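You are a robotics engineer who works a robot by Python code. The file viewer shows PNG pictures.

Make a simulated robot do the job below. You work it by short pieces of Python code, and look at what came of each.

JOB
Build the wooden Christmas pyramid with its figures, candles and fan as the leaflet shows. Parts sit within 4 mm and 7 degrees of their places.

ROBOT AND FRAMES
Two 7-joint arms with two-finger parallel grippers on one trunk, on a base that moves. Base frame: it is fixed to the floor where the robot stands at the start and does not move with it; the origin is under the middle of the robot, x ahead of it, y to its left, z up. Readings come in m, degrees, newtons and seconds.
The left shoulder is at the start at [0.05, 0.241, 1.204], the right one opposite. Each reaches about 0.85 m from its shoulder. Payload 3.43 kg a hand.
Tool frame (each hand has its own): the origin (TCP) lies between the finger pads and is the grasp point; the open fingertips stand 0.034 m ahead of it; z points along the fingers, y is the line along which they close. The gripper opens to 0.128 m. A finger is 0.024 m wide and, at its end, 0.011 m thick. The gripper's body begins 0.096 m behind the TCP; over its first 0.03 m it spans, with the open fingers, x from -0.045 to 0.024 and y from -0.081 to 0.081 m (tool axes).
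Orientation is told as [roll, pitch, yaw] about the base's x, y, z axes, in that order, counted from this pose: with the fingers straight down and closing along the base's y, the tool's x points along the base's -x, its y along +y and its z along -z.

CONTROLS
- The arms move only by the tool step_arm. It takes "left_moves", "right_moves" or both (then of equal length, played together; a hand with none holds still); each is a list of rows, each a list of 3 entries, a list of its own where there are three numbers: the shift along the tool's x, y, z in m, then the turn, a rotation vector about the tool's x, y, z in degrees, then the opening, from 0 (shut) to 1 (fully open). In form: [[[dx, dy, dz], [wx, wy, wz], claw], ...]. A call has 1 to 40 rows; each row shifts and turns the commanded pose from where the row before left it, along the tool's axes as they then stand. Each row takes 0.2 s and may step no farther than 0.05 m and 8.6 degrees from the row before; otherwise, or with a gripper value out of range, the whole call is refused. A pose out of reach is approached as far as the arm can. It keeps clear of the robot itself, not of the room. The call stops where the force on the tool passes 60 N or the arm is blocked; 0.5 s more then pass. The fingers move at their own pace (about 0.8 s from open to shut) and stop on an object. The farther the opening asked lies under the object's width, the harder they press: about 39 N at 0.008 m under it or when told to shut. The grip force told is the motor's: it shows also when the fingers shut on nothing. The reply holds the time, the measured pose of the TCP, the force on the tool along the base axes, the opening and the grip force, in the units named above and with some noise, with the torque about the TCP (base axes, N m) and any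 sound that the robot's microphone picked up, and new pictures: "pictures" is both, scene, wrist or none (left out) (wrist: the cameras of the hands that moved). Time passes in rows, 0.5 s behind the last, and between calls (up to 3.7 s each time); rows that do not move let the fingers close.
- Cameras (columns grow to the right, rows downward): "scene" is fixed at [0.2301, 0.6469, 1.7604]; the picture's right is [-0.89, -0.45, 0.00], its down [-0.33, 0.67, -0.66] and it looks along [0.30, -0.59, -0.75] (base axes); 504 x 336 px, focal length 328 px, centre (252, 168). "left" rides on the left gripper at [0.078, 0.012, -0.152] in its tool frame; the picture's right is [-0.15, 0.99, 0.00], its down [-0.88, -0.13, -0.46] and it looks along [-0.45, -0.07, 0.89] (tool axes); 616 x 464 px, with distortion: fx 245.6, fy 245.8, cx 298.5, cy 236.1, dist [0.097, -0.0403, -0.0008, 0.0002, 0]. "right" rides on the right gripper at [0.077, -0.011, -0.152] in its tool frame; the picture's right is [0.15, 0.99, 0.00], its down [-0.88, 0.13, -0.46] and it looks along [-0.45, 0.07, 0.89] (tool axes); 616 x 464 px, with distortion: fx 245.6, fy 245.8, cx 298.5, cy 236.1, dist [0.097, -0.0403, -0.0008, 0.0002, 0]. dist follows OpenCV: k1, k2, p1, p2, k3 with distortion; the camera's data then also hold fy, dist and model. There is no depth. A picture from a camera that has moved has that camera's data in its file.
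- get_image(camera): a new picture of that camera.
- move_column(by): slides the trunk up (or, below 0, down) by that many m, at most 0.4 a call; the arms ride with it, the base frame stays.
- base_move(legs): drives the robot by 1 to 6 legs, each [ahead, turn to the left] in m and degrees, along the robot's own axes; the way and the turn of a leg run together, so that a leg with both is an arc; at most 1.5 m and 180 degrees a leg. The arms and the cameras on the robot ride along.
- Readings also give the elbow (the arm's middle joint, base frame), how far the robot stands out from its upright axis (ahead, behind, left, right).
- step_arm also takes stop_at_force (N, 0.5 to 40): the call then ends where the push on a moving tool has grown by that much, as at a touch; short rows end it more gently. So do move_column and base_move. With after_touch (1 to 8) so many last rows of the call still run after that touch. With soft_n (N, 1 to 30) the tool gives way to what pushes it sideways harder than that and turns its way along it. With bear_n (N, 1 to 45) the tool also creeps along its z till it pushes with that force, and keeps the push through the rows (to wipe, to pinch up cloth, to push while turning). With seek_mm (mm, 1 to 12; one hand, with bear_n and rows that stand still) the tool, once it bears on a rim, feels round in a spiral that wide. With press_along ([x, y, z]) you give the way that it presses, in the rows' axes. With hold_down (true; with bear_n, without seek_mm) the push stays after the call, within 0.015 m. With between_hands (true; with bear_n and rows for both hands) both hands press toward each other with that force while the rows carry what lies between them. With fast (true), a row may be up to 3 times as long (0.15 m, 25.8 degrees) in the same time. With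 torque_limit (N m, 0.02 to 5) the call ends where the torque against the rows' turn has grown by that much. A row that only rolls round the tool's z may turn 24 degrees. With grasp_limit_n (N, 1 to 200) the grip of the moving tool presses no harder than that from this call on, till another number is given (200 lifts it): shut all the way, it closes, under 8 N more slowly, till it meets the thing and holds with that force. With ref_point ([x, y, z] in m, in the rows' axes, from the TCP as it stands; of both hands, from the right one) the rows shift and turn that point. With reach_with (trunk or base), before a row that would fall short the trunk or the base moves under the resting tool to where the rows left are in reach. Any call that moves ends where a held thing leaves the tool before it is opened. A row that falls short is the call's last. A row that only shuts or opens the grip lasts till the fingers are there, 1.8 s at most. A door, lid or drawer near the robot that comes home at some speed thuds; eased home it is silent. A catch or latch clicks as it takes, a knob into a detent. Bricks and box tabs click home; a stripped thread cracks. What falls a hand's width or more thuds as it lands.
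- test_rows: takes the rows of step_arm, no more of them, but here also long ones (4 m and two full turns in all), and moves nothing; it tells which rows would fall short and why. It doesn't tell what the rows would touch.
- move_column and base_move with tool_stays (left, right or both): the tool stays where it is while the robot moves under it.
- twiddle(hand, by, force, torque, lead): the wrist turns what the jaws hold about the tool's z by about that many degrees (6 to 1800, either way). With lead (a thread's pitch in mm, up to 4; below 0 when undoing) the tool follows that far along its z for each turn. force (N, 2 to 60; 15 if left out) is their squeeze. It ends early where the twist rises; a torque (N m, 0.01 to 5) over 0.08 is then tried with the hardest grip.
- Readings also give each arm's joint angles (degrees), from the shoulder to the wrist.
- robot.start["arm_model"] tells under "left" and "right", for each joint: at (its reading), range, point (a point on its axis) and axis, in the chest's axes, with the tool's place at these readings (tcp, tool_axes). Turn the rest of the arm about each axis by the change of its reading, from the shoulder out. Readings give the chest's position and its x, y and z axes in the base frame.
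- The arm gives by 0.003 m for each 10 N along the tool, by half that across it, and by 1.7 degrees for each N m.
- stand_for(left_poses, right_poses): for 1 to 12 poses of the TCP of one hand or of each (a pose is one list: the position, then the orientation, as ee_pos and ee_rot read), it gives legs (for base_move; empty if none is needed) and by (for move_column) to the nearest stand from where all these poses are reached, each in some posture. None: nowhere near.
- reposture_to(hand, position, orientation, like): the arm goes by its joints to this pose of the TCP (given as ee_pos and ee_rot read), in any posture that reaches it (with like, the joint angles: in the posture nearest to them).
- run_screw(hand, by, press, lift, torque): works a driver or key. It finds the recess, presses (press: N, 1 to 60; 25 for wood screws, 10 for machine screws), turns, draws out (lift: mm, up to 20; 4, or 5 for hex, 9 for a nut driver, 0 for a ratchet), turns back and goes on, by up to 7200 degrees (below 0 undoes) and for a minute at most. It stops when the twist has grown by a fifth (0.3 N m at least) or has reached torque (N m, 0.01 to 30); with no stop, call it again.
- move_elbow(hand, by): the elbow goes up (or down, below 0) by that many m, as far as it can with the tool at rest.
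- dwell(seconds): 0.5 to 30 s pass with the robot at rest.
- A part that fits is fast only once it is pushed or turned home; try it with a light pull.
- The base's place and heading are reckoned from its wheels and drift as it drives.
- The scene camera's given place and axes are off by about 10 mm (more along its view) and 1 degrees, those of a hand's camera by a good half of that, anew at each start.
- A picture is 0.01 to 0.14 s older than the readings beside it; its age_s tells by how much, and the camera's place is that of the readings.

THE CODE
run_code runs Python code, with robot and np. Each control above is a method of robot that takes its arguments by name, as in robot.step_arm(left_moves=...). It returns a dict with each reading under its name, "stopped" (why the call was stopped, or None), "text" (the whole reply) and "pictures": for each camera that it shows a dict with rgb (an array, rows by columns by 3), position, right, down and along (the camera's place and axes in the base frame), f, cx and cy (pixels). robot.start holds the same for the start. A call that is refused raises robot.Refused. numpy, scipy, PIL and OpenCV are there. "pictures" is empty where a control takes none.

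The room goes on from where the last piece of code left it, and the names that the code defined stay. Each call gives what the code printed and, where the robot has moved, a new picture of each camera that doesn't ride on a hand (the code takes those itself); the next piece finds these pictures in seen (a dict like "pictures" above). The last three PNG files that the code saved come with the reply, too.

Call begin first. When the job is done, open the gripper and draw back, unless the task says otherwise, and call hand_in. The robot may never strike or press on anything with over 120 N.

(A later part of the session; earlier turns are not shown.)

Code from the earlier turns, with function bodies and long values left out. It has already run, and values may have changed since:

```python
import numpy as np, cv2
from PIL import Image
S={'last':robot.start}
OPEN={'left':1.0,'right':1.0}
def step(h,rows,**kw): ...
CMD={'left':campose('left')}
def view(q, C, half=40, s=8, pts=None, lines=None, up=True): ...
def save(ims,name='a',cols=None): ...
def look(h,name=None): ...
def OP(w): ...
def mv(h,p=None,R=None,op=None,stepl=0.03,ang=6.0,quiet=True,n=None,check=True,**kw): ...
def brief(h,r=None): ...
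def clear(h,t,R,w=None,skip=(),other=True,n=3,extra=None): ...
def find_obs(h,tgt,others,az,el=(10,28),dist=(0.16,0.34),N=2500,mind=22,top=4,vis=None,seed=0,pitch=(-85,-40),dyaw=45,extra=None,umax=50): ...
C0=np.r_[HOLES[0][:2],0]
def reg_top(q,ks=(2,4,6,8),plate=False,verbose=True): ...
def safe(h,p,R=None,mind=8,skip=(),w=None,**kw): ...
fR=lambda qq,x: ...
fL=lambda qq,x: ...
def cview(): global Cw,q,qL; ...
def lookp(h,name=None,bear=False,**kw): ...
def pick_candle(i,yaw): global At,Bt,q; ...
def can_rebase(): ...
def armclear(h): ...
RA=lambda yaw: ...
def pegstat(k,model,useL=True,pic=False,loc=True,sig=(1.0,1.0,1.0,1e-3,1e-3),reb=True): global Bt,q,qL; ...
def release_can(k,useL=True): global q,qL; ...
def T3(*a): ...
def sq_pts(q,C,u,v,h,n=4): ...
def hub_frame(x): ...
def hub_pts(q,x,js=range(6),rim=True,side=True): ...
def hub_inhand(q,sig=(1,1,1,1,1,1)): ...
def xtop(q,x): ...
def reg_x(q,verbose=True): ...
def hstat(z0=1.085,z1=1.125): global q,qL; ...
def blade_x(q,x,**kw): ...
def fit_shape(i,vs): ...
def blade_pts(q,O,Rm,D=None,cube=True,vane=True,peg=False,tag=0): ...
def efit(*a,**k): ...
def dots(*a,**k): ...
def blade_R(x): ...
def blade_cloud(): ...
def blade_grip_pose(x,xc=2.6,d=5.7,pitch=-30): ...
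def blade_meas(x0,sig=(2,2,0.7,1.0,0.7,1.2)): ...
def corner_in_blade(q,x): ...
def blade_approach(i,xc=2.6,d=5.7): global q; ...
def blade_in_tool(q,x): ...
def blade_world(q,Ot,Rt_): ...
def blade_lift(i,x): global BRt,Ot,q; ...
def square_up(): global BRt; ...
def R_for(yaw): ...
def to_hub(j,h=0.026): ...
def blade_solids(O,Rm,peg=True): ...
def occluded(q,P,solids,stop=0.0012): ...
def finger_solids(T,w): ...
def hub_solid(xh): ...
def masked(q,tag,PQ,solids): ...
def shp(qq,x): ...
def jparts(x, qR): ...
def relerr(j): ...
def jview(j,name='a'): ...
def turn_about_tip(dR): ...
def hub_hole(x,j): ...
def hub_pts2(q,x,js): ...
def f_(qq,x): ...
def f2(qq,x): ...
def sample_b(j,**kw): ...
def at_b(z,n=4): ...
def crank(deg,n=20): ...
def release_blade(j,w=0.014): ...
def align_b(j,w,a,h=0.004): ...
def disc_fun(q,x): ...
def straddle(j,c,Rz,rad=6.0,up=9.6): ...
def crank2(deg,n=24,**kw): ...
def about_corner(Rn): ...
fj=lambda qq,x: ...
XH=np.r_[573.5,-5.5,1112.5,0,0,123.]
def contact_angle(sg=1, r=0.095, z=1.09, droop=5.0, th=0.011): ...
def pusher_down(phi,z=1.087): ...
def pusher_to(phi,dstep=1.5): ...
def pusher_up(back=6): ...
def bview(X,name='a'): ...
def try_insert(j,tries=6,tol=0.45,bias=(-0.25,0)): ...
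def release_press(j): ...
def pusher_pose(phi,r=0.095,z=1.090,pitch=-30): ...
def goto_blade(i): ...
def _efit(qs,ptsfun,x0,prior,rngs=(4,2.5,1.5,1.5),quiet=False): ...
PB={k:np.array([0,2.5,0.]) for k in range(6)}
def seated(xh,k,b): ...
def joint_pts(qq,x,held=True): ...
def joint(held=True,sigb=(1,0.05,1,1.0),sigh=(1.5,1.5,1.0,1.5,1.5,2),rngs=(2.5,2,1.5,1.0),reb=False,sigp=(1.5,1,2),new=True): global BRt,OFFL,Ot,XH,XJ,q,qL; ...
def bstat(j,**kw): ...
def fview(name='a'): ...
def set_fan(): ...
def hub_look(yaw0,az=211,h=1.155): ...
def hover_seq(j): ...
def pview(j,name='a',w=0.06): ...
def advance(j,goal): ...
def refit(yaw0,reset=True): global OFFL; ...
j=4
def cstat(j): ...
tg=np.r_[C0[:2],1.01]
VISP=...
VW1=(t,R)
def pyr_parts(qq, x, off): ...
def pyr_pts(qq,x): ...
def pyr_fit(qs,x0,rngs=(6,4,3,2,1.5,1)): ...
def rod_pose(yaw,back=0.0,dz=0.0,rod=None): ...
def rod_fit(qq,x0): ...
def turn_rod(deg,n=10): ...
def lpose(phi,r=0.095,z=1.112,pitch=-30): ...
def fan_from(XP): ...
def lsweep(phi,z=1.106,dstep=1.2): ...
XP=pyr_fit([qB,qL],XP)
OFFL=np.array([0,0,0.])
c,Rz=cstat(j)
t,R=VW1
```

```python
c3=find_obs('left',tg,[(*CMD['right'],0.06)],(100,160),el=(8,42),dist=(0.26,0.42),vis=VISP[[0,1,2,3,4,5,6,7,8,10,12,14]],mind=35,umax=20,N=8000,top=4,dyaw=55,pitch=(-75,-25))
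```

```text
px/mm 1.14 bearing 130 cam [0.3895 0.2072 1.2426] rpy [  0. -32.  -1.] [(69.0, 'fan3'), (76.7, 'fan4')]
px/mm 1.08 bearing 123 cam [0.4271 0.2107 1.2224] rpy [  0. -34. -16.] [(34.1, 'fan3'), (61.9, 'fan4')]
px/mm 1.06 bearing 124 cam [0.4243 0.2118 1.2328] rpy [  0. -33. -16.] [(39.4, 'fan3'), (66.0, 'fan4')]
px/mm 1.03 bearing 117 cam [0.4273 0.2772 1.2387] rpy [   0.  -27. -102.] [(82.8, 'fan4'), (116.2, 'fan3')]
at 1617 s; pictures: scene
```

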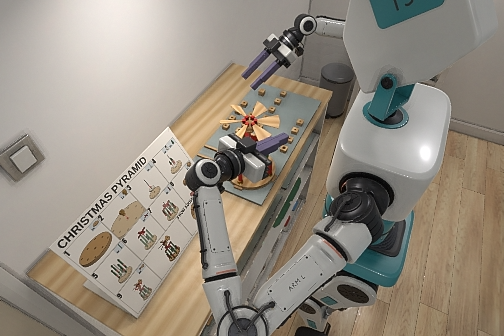

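```python
t,R=c3[3];print(t,safe('left',t,R,op=OP(0.06)));armclear('left')
qA=look('right');qL=look('left');qA['off']=np.array([1.5,3,0.]);qL['off']=np.array([1,1.5,0.])
XP[10:16]=[1.1,1.1,0.8,-1.8,-1.2,270.2];XP[16:34]=np.tile([0,2.5,0],6)
XP=pyr_fit([qA,qL],XP,(5,4,3,2,1.5,1))
save([dots(qA,pyr_pts,XP,np.r_[C0[:2],1.0],(120,125),4),dots(qL,pyr_pts,XP,np.r_[C0[:2],1.01],(120,125),4)],'a')
save([view(qA,np.r_[C0[:2],1.0],120,4),view(qL,np.r_[C0[:2],1.01],120,4)],'b')
```

```text
[0.393  0.1507 1.1431] [(62.2, 'fan4'), (89.5, 'fan3'), (118.1, 'fan5')]
  arm left [(249, 'fan3'), (265, 'fan4')] elbow [0.349, 0.5129, 1.2072] [84.9, 63.3, -47.7, 137.3, 127.8, -91.1, -19.9]
   fit n=2238/2455 med=0.26px
cross [ 0.2  0.  -1.7  0.4] foot [ 0.  -0.3 -1.7] shaft tilt [0.59 0.33] disc yaw -0.3 hub [  2.   -0.6  -0.4  -1.9  -0.4 270. ] 
 blades [[0.1, 2.2, -0.6], [-0.6, 1.4, 0.7], [0.1, 1.9, 3.1], [1.2, 2.4, -0.0], [-2.1, 1.5, 0.8], [1.6, 1.8, -1.1]] off [ 2.   2.6  1.1  2.7  1.2 -0. ]
at 1620 s; pictures: scene, a.png, b.png
```

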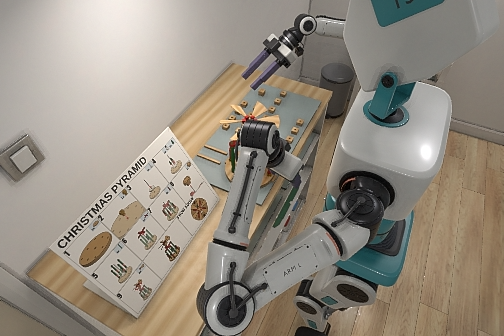

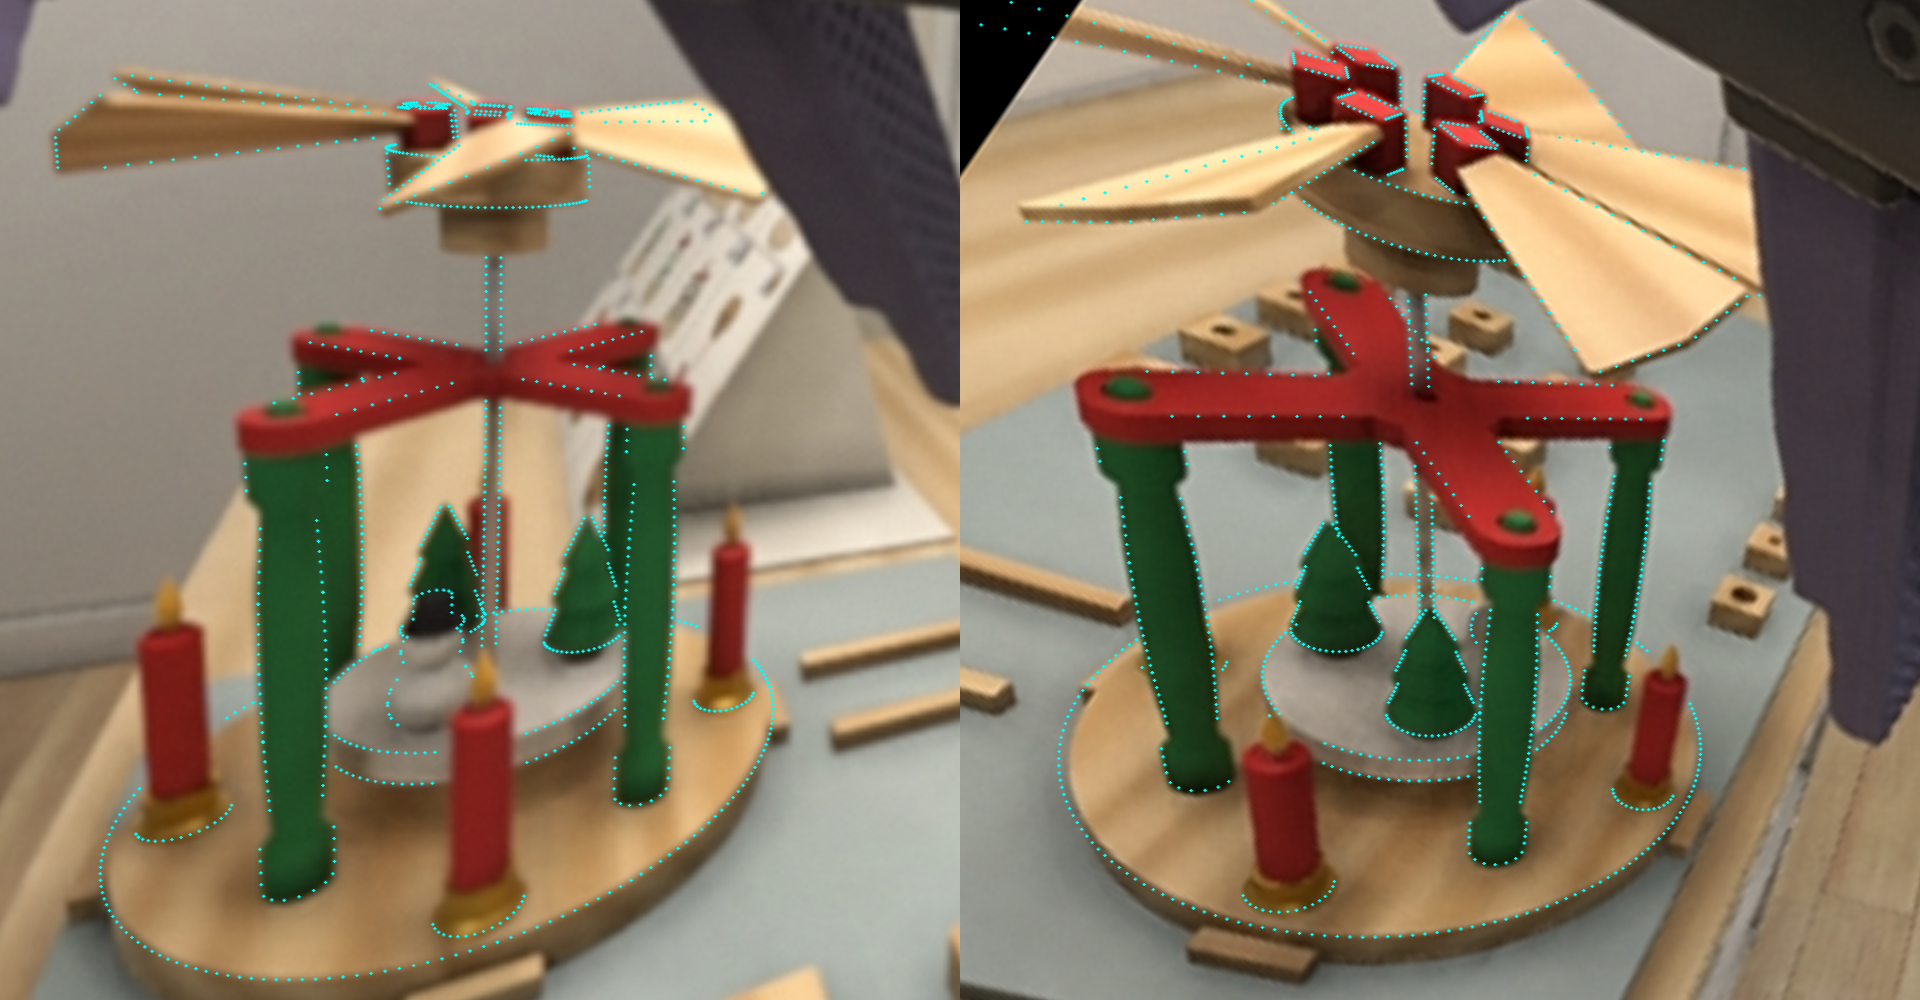

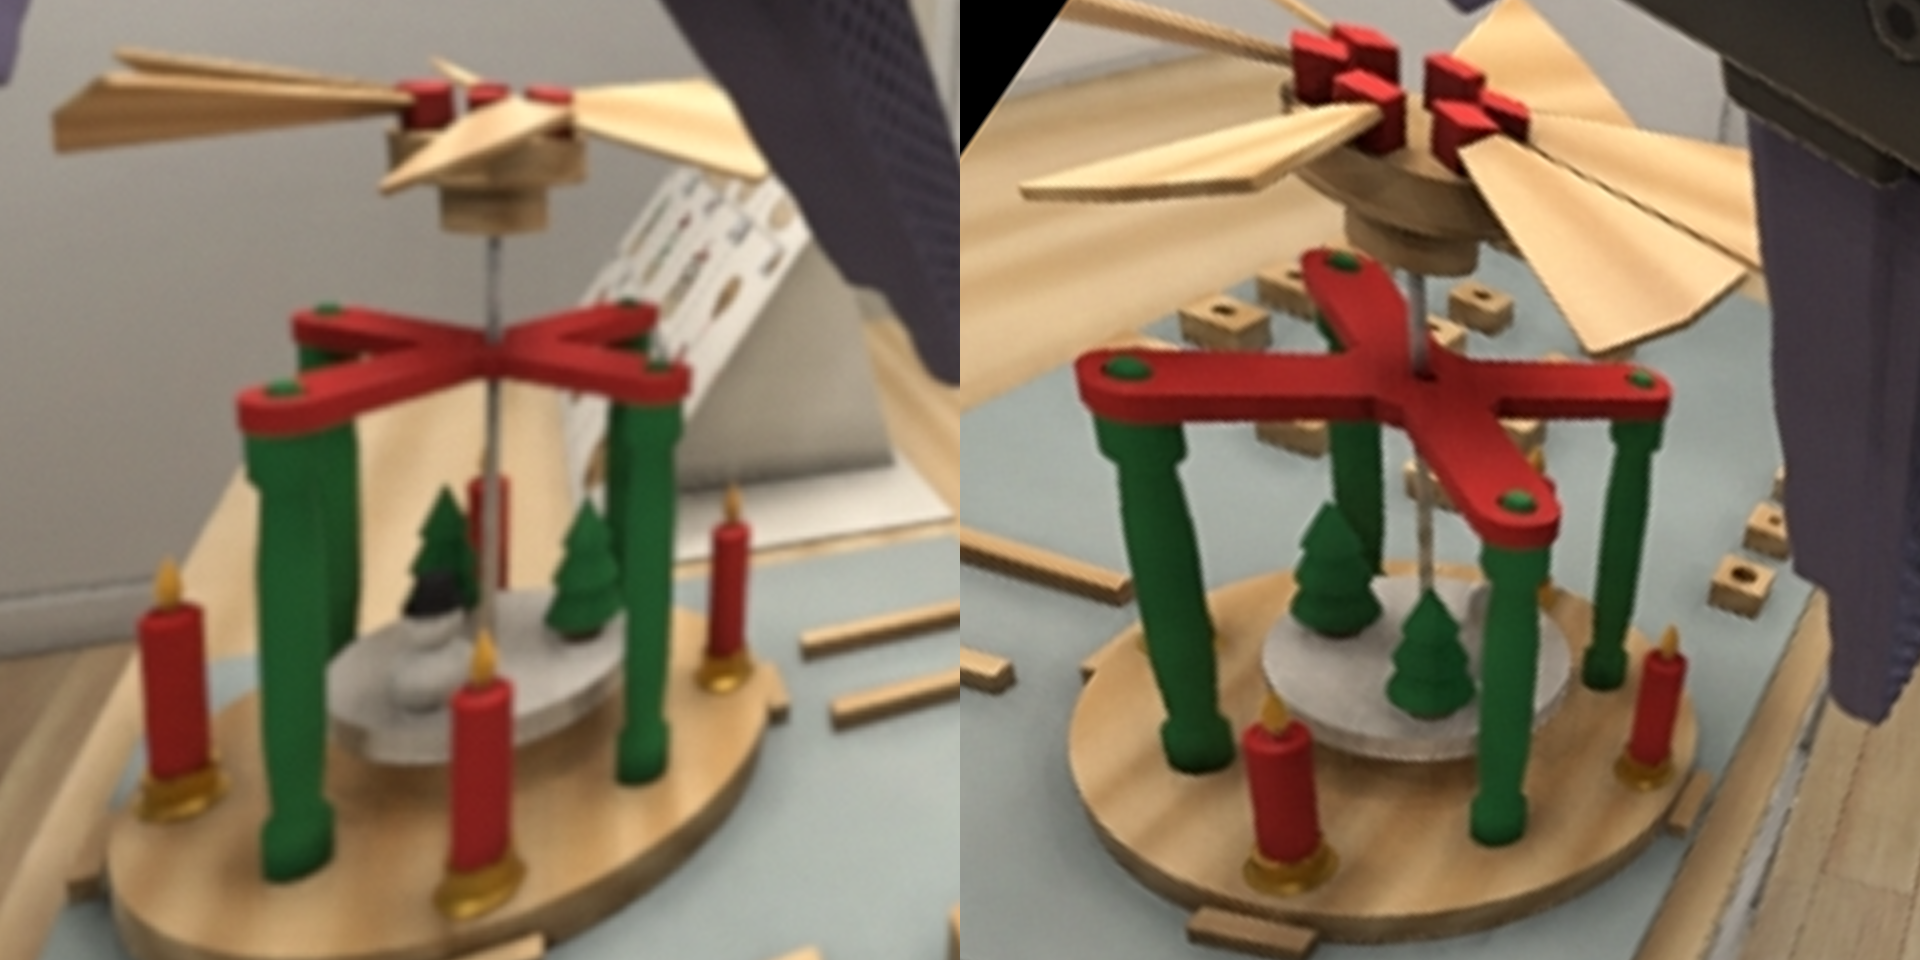

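```python
p,R=CMD['left'];print(safe('left',[0.40,0.27,1.24],[0,-30,-60],mind=25))
print(safe('right',[0.56,-0.34,1.22],[0,-40,45],mind=25))
for h in ('left','right'):
    OPEN[h]=1.0;print(clear(h,*CMD[h],0.128));r=step(h,[[[0,0,0],[0,0,0],1.0]]*5,grasp_limit_n=200);brief(h);armclear(h)
S['last']=robot.dwell(seconds=10)
qA=look('right');qL=look('left');qA['off']=np.array([1.5,3,0.]);qL['off']=np.array([2,1.5,0.])
XP=pyr_fit([qA,qL],XP,(5,4,3,2,1.5,1))
save([view(qA,np.r_[C0[:2],1.0],120,4),view(qL,np.r_[C0[:2],1.01],120,4)],'a')
sc=robot.get_image(camera='scene')['pictures']['scene']['rgb'];s0=robot.start['pictures']['scene']['rgb']
save([np.array(Image.fromarray(i).resize((945,630),Image.LANCZOS)) for i in (s0,sc)],'b')
```

```text
[(104.5, 'fan4'), (127.9, 'fan3'), (144.9, 'cross')]
[(105.5, 'fan0'), (120.3, 'fan1'), (147.1, 'cross')]
[(225.9, 'fan3'), (239.9, 'fan4'), (269.7, 'leaflet')]
L pos [0.397, 0.2726, 1.2347] rot [-0.2, -30.2, -59.5] F [0.4, 0.5, -0.8] T [0.02, -0.01, 0.01] open 0.1277 grip 0.2 
  arm left [(306, 'fan4'), (336, 'fan3')] elbow [0.2241, 0.5519, 1.2251] [93.5, 86.3, -33.2, 127.8, 136.7, -103.0, 1.1]
[(198.7, 'fan0'), (215.5, 'fan5'), (246.2, 'fan1')]
R pos [0.5605, -0.3401, 1.2214] rot [-0.1, -39.9, 45.2] F [0.1, 1.0, 0.0] T [0.01, 0.0, 0.0] open 0.1278 grip 0.1 
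  arm right [(301, 'fan5'), (330, 'bench')] elbow [0.2346, -0.5457, 1.2169] [93.2, 86.2, -53.9, 110.2, 115.8, -87.5, -12.4]
   fit n=2049/2553 med=0.22px
cross [ 0.5  0.4 -1.5  0.8] foot [ 0.2 -0.8 -1.7] shaft tilt [0.58 0.55] disc yaw -0.3 hub [  2.5  -0.8   0.2  -2.5  -0.8 269.2] 
 blades [[-0.2, 2.0, -0.6], [-1.4, 2.3, 0.8], [-2.8, 1.3, 1.8], [0.8, 1.9, -0.9], [-3.5, 0.3, 0.5], [2.3, 2.5, 1.2]] off [ 0.9  2.6  0.3  1.7 -0.2 -1.2]
at 1639 s; pictures: scene, a.png, b.png
```

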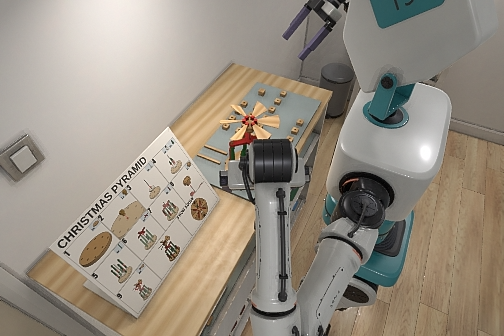

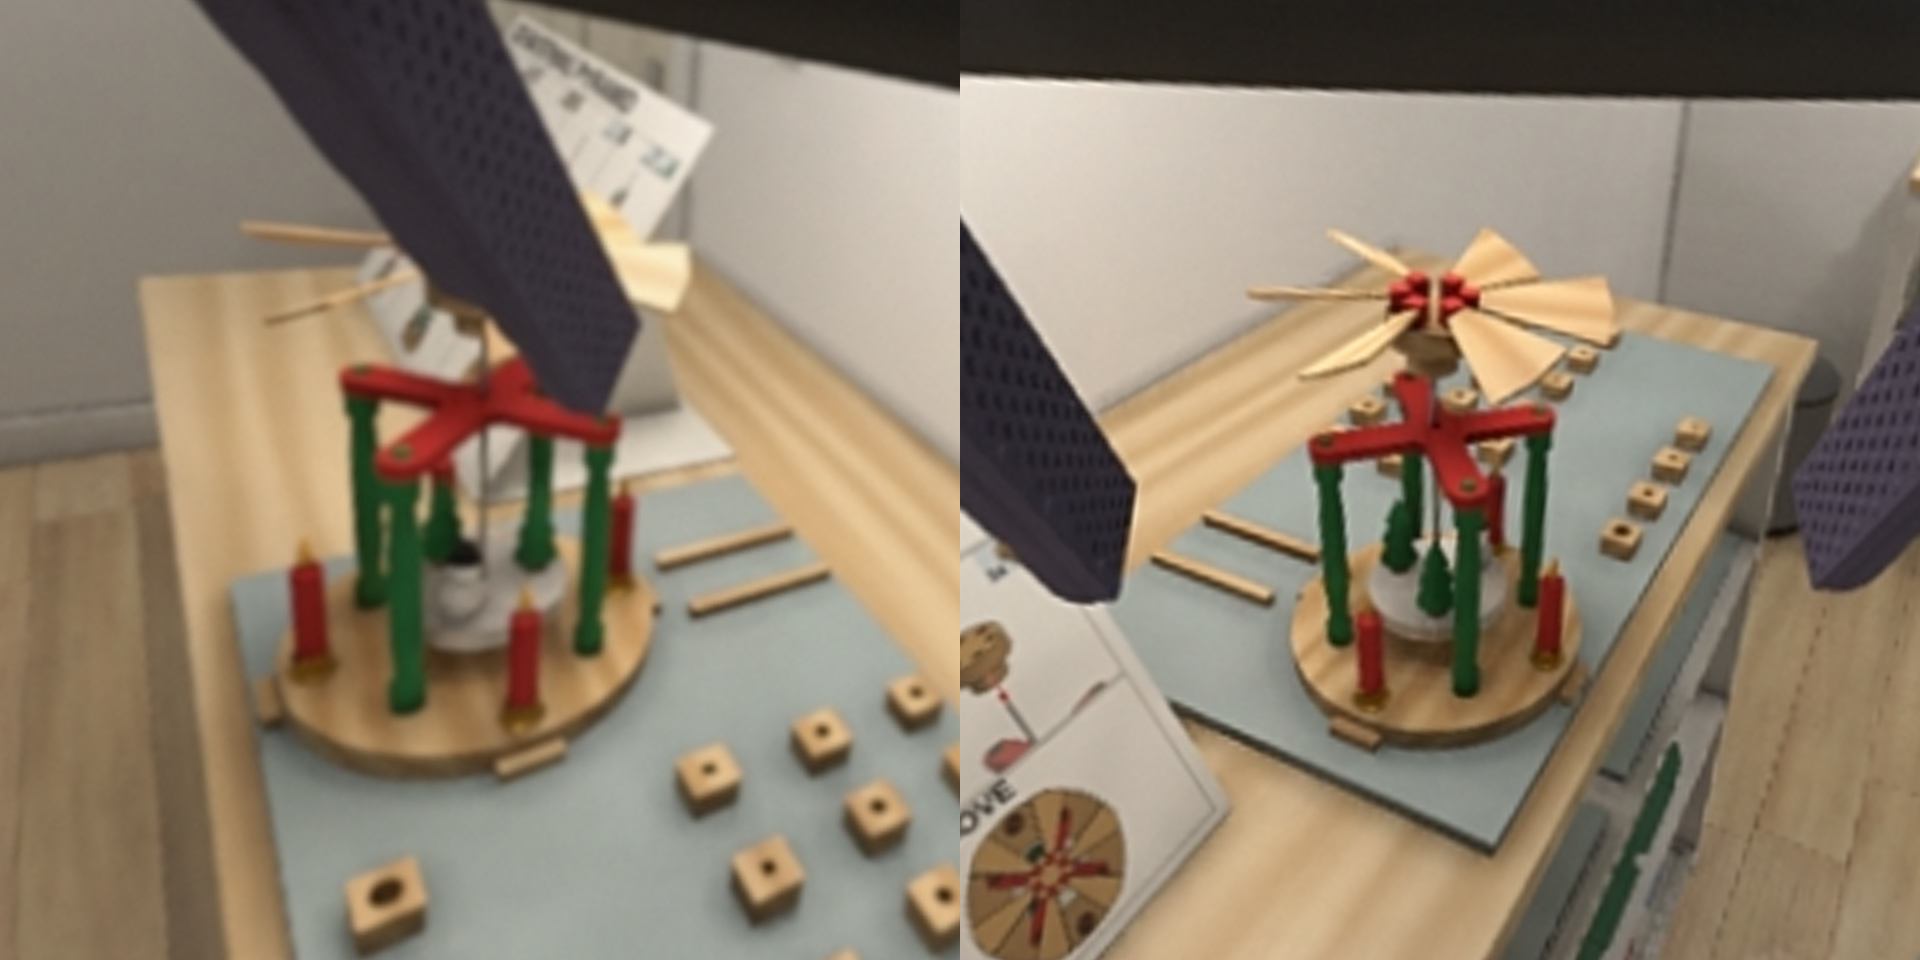

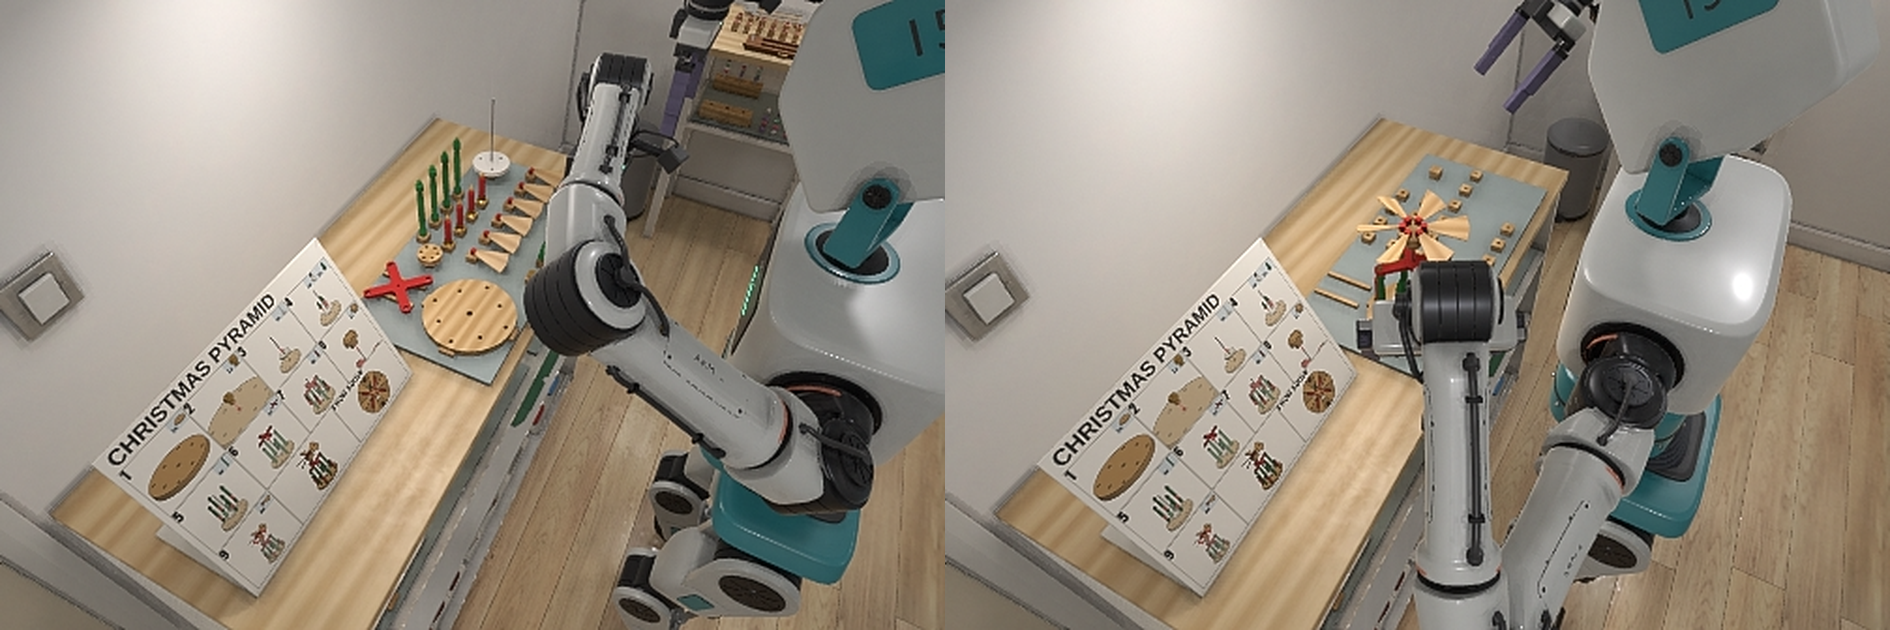

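Request:
hand_in()

```text
Handed in.
```

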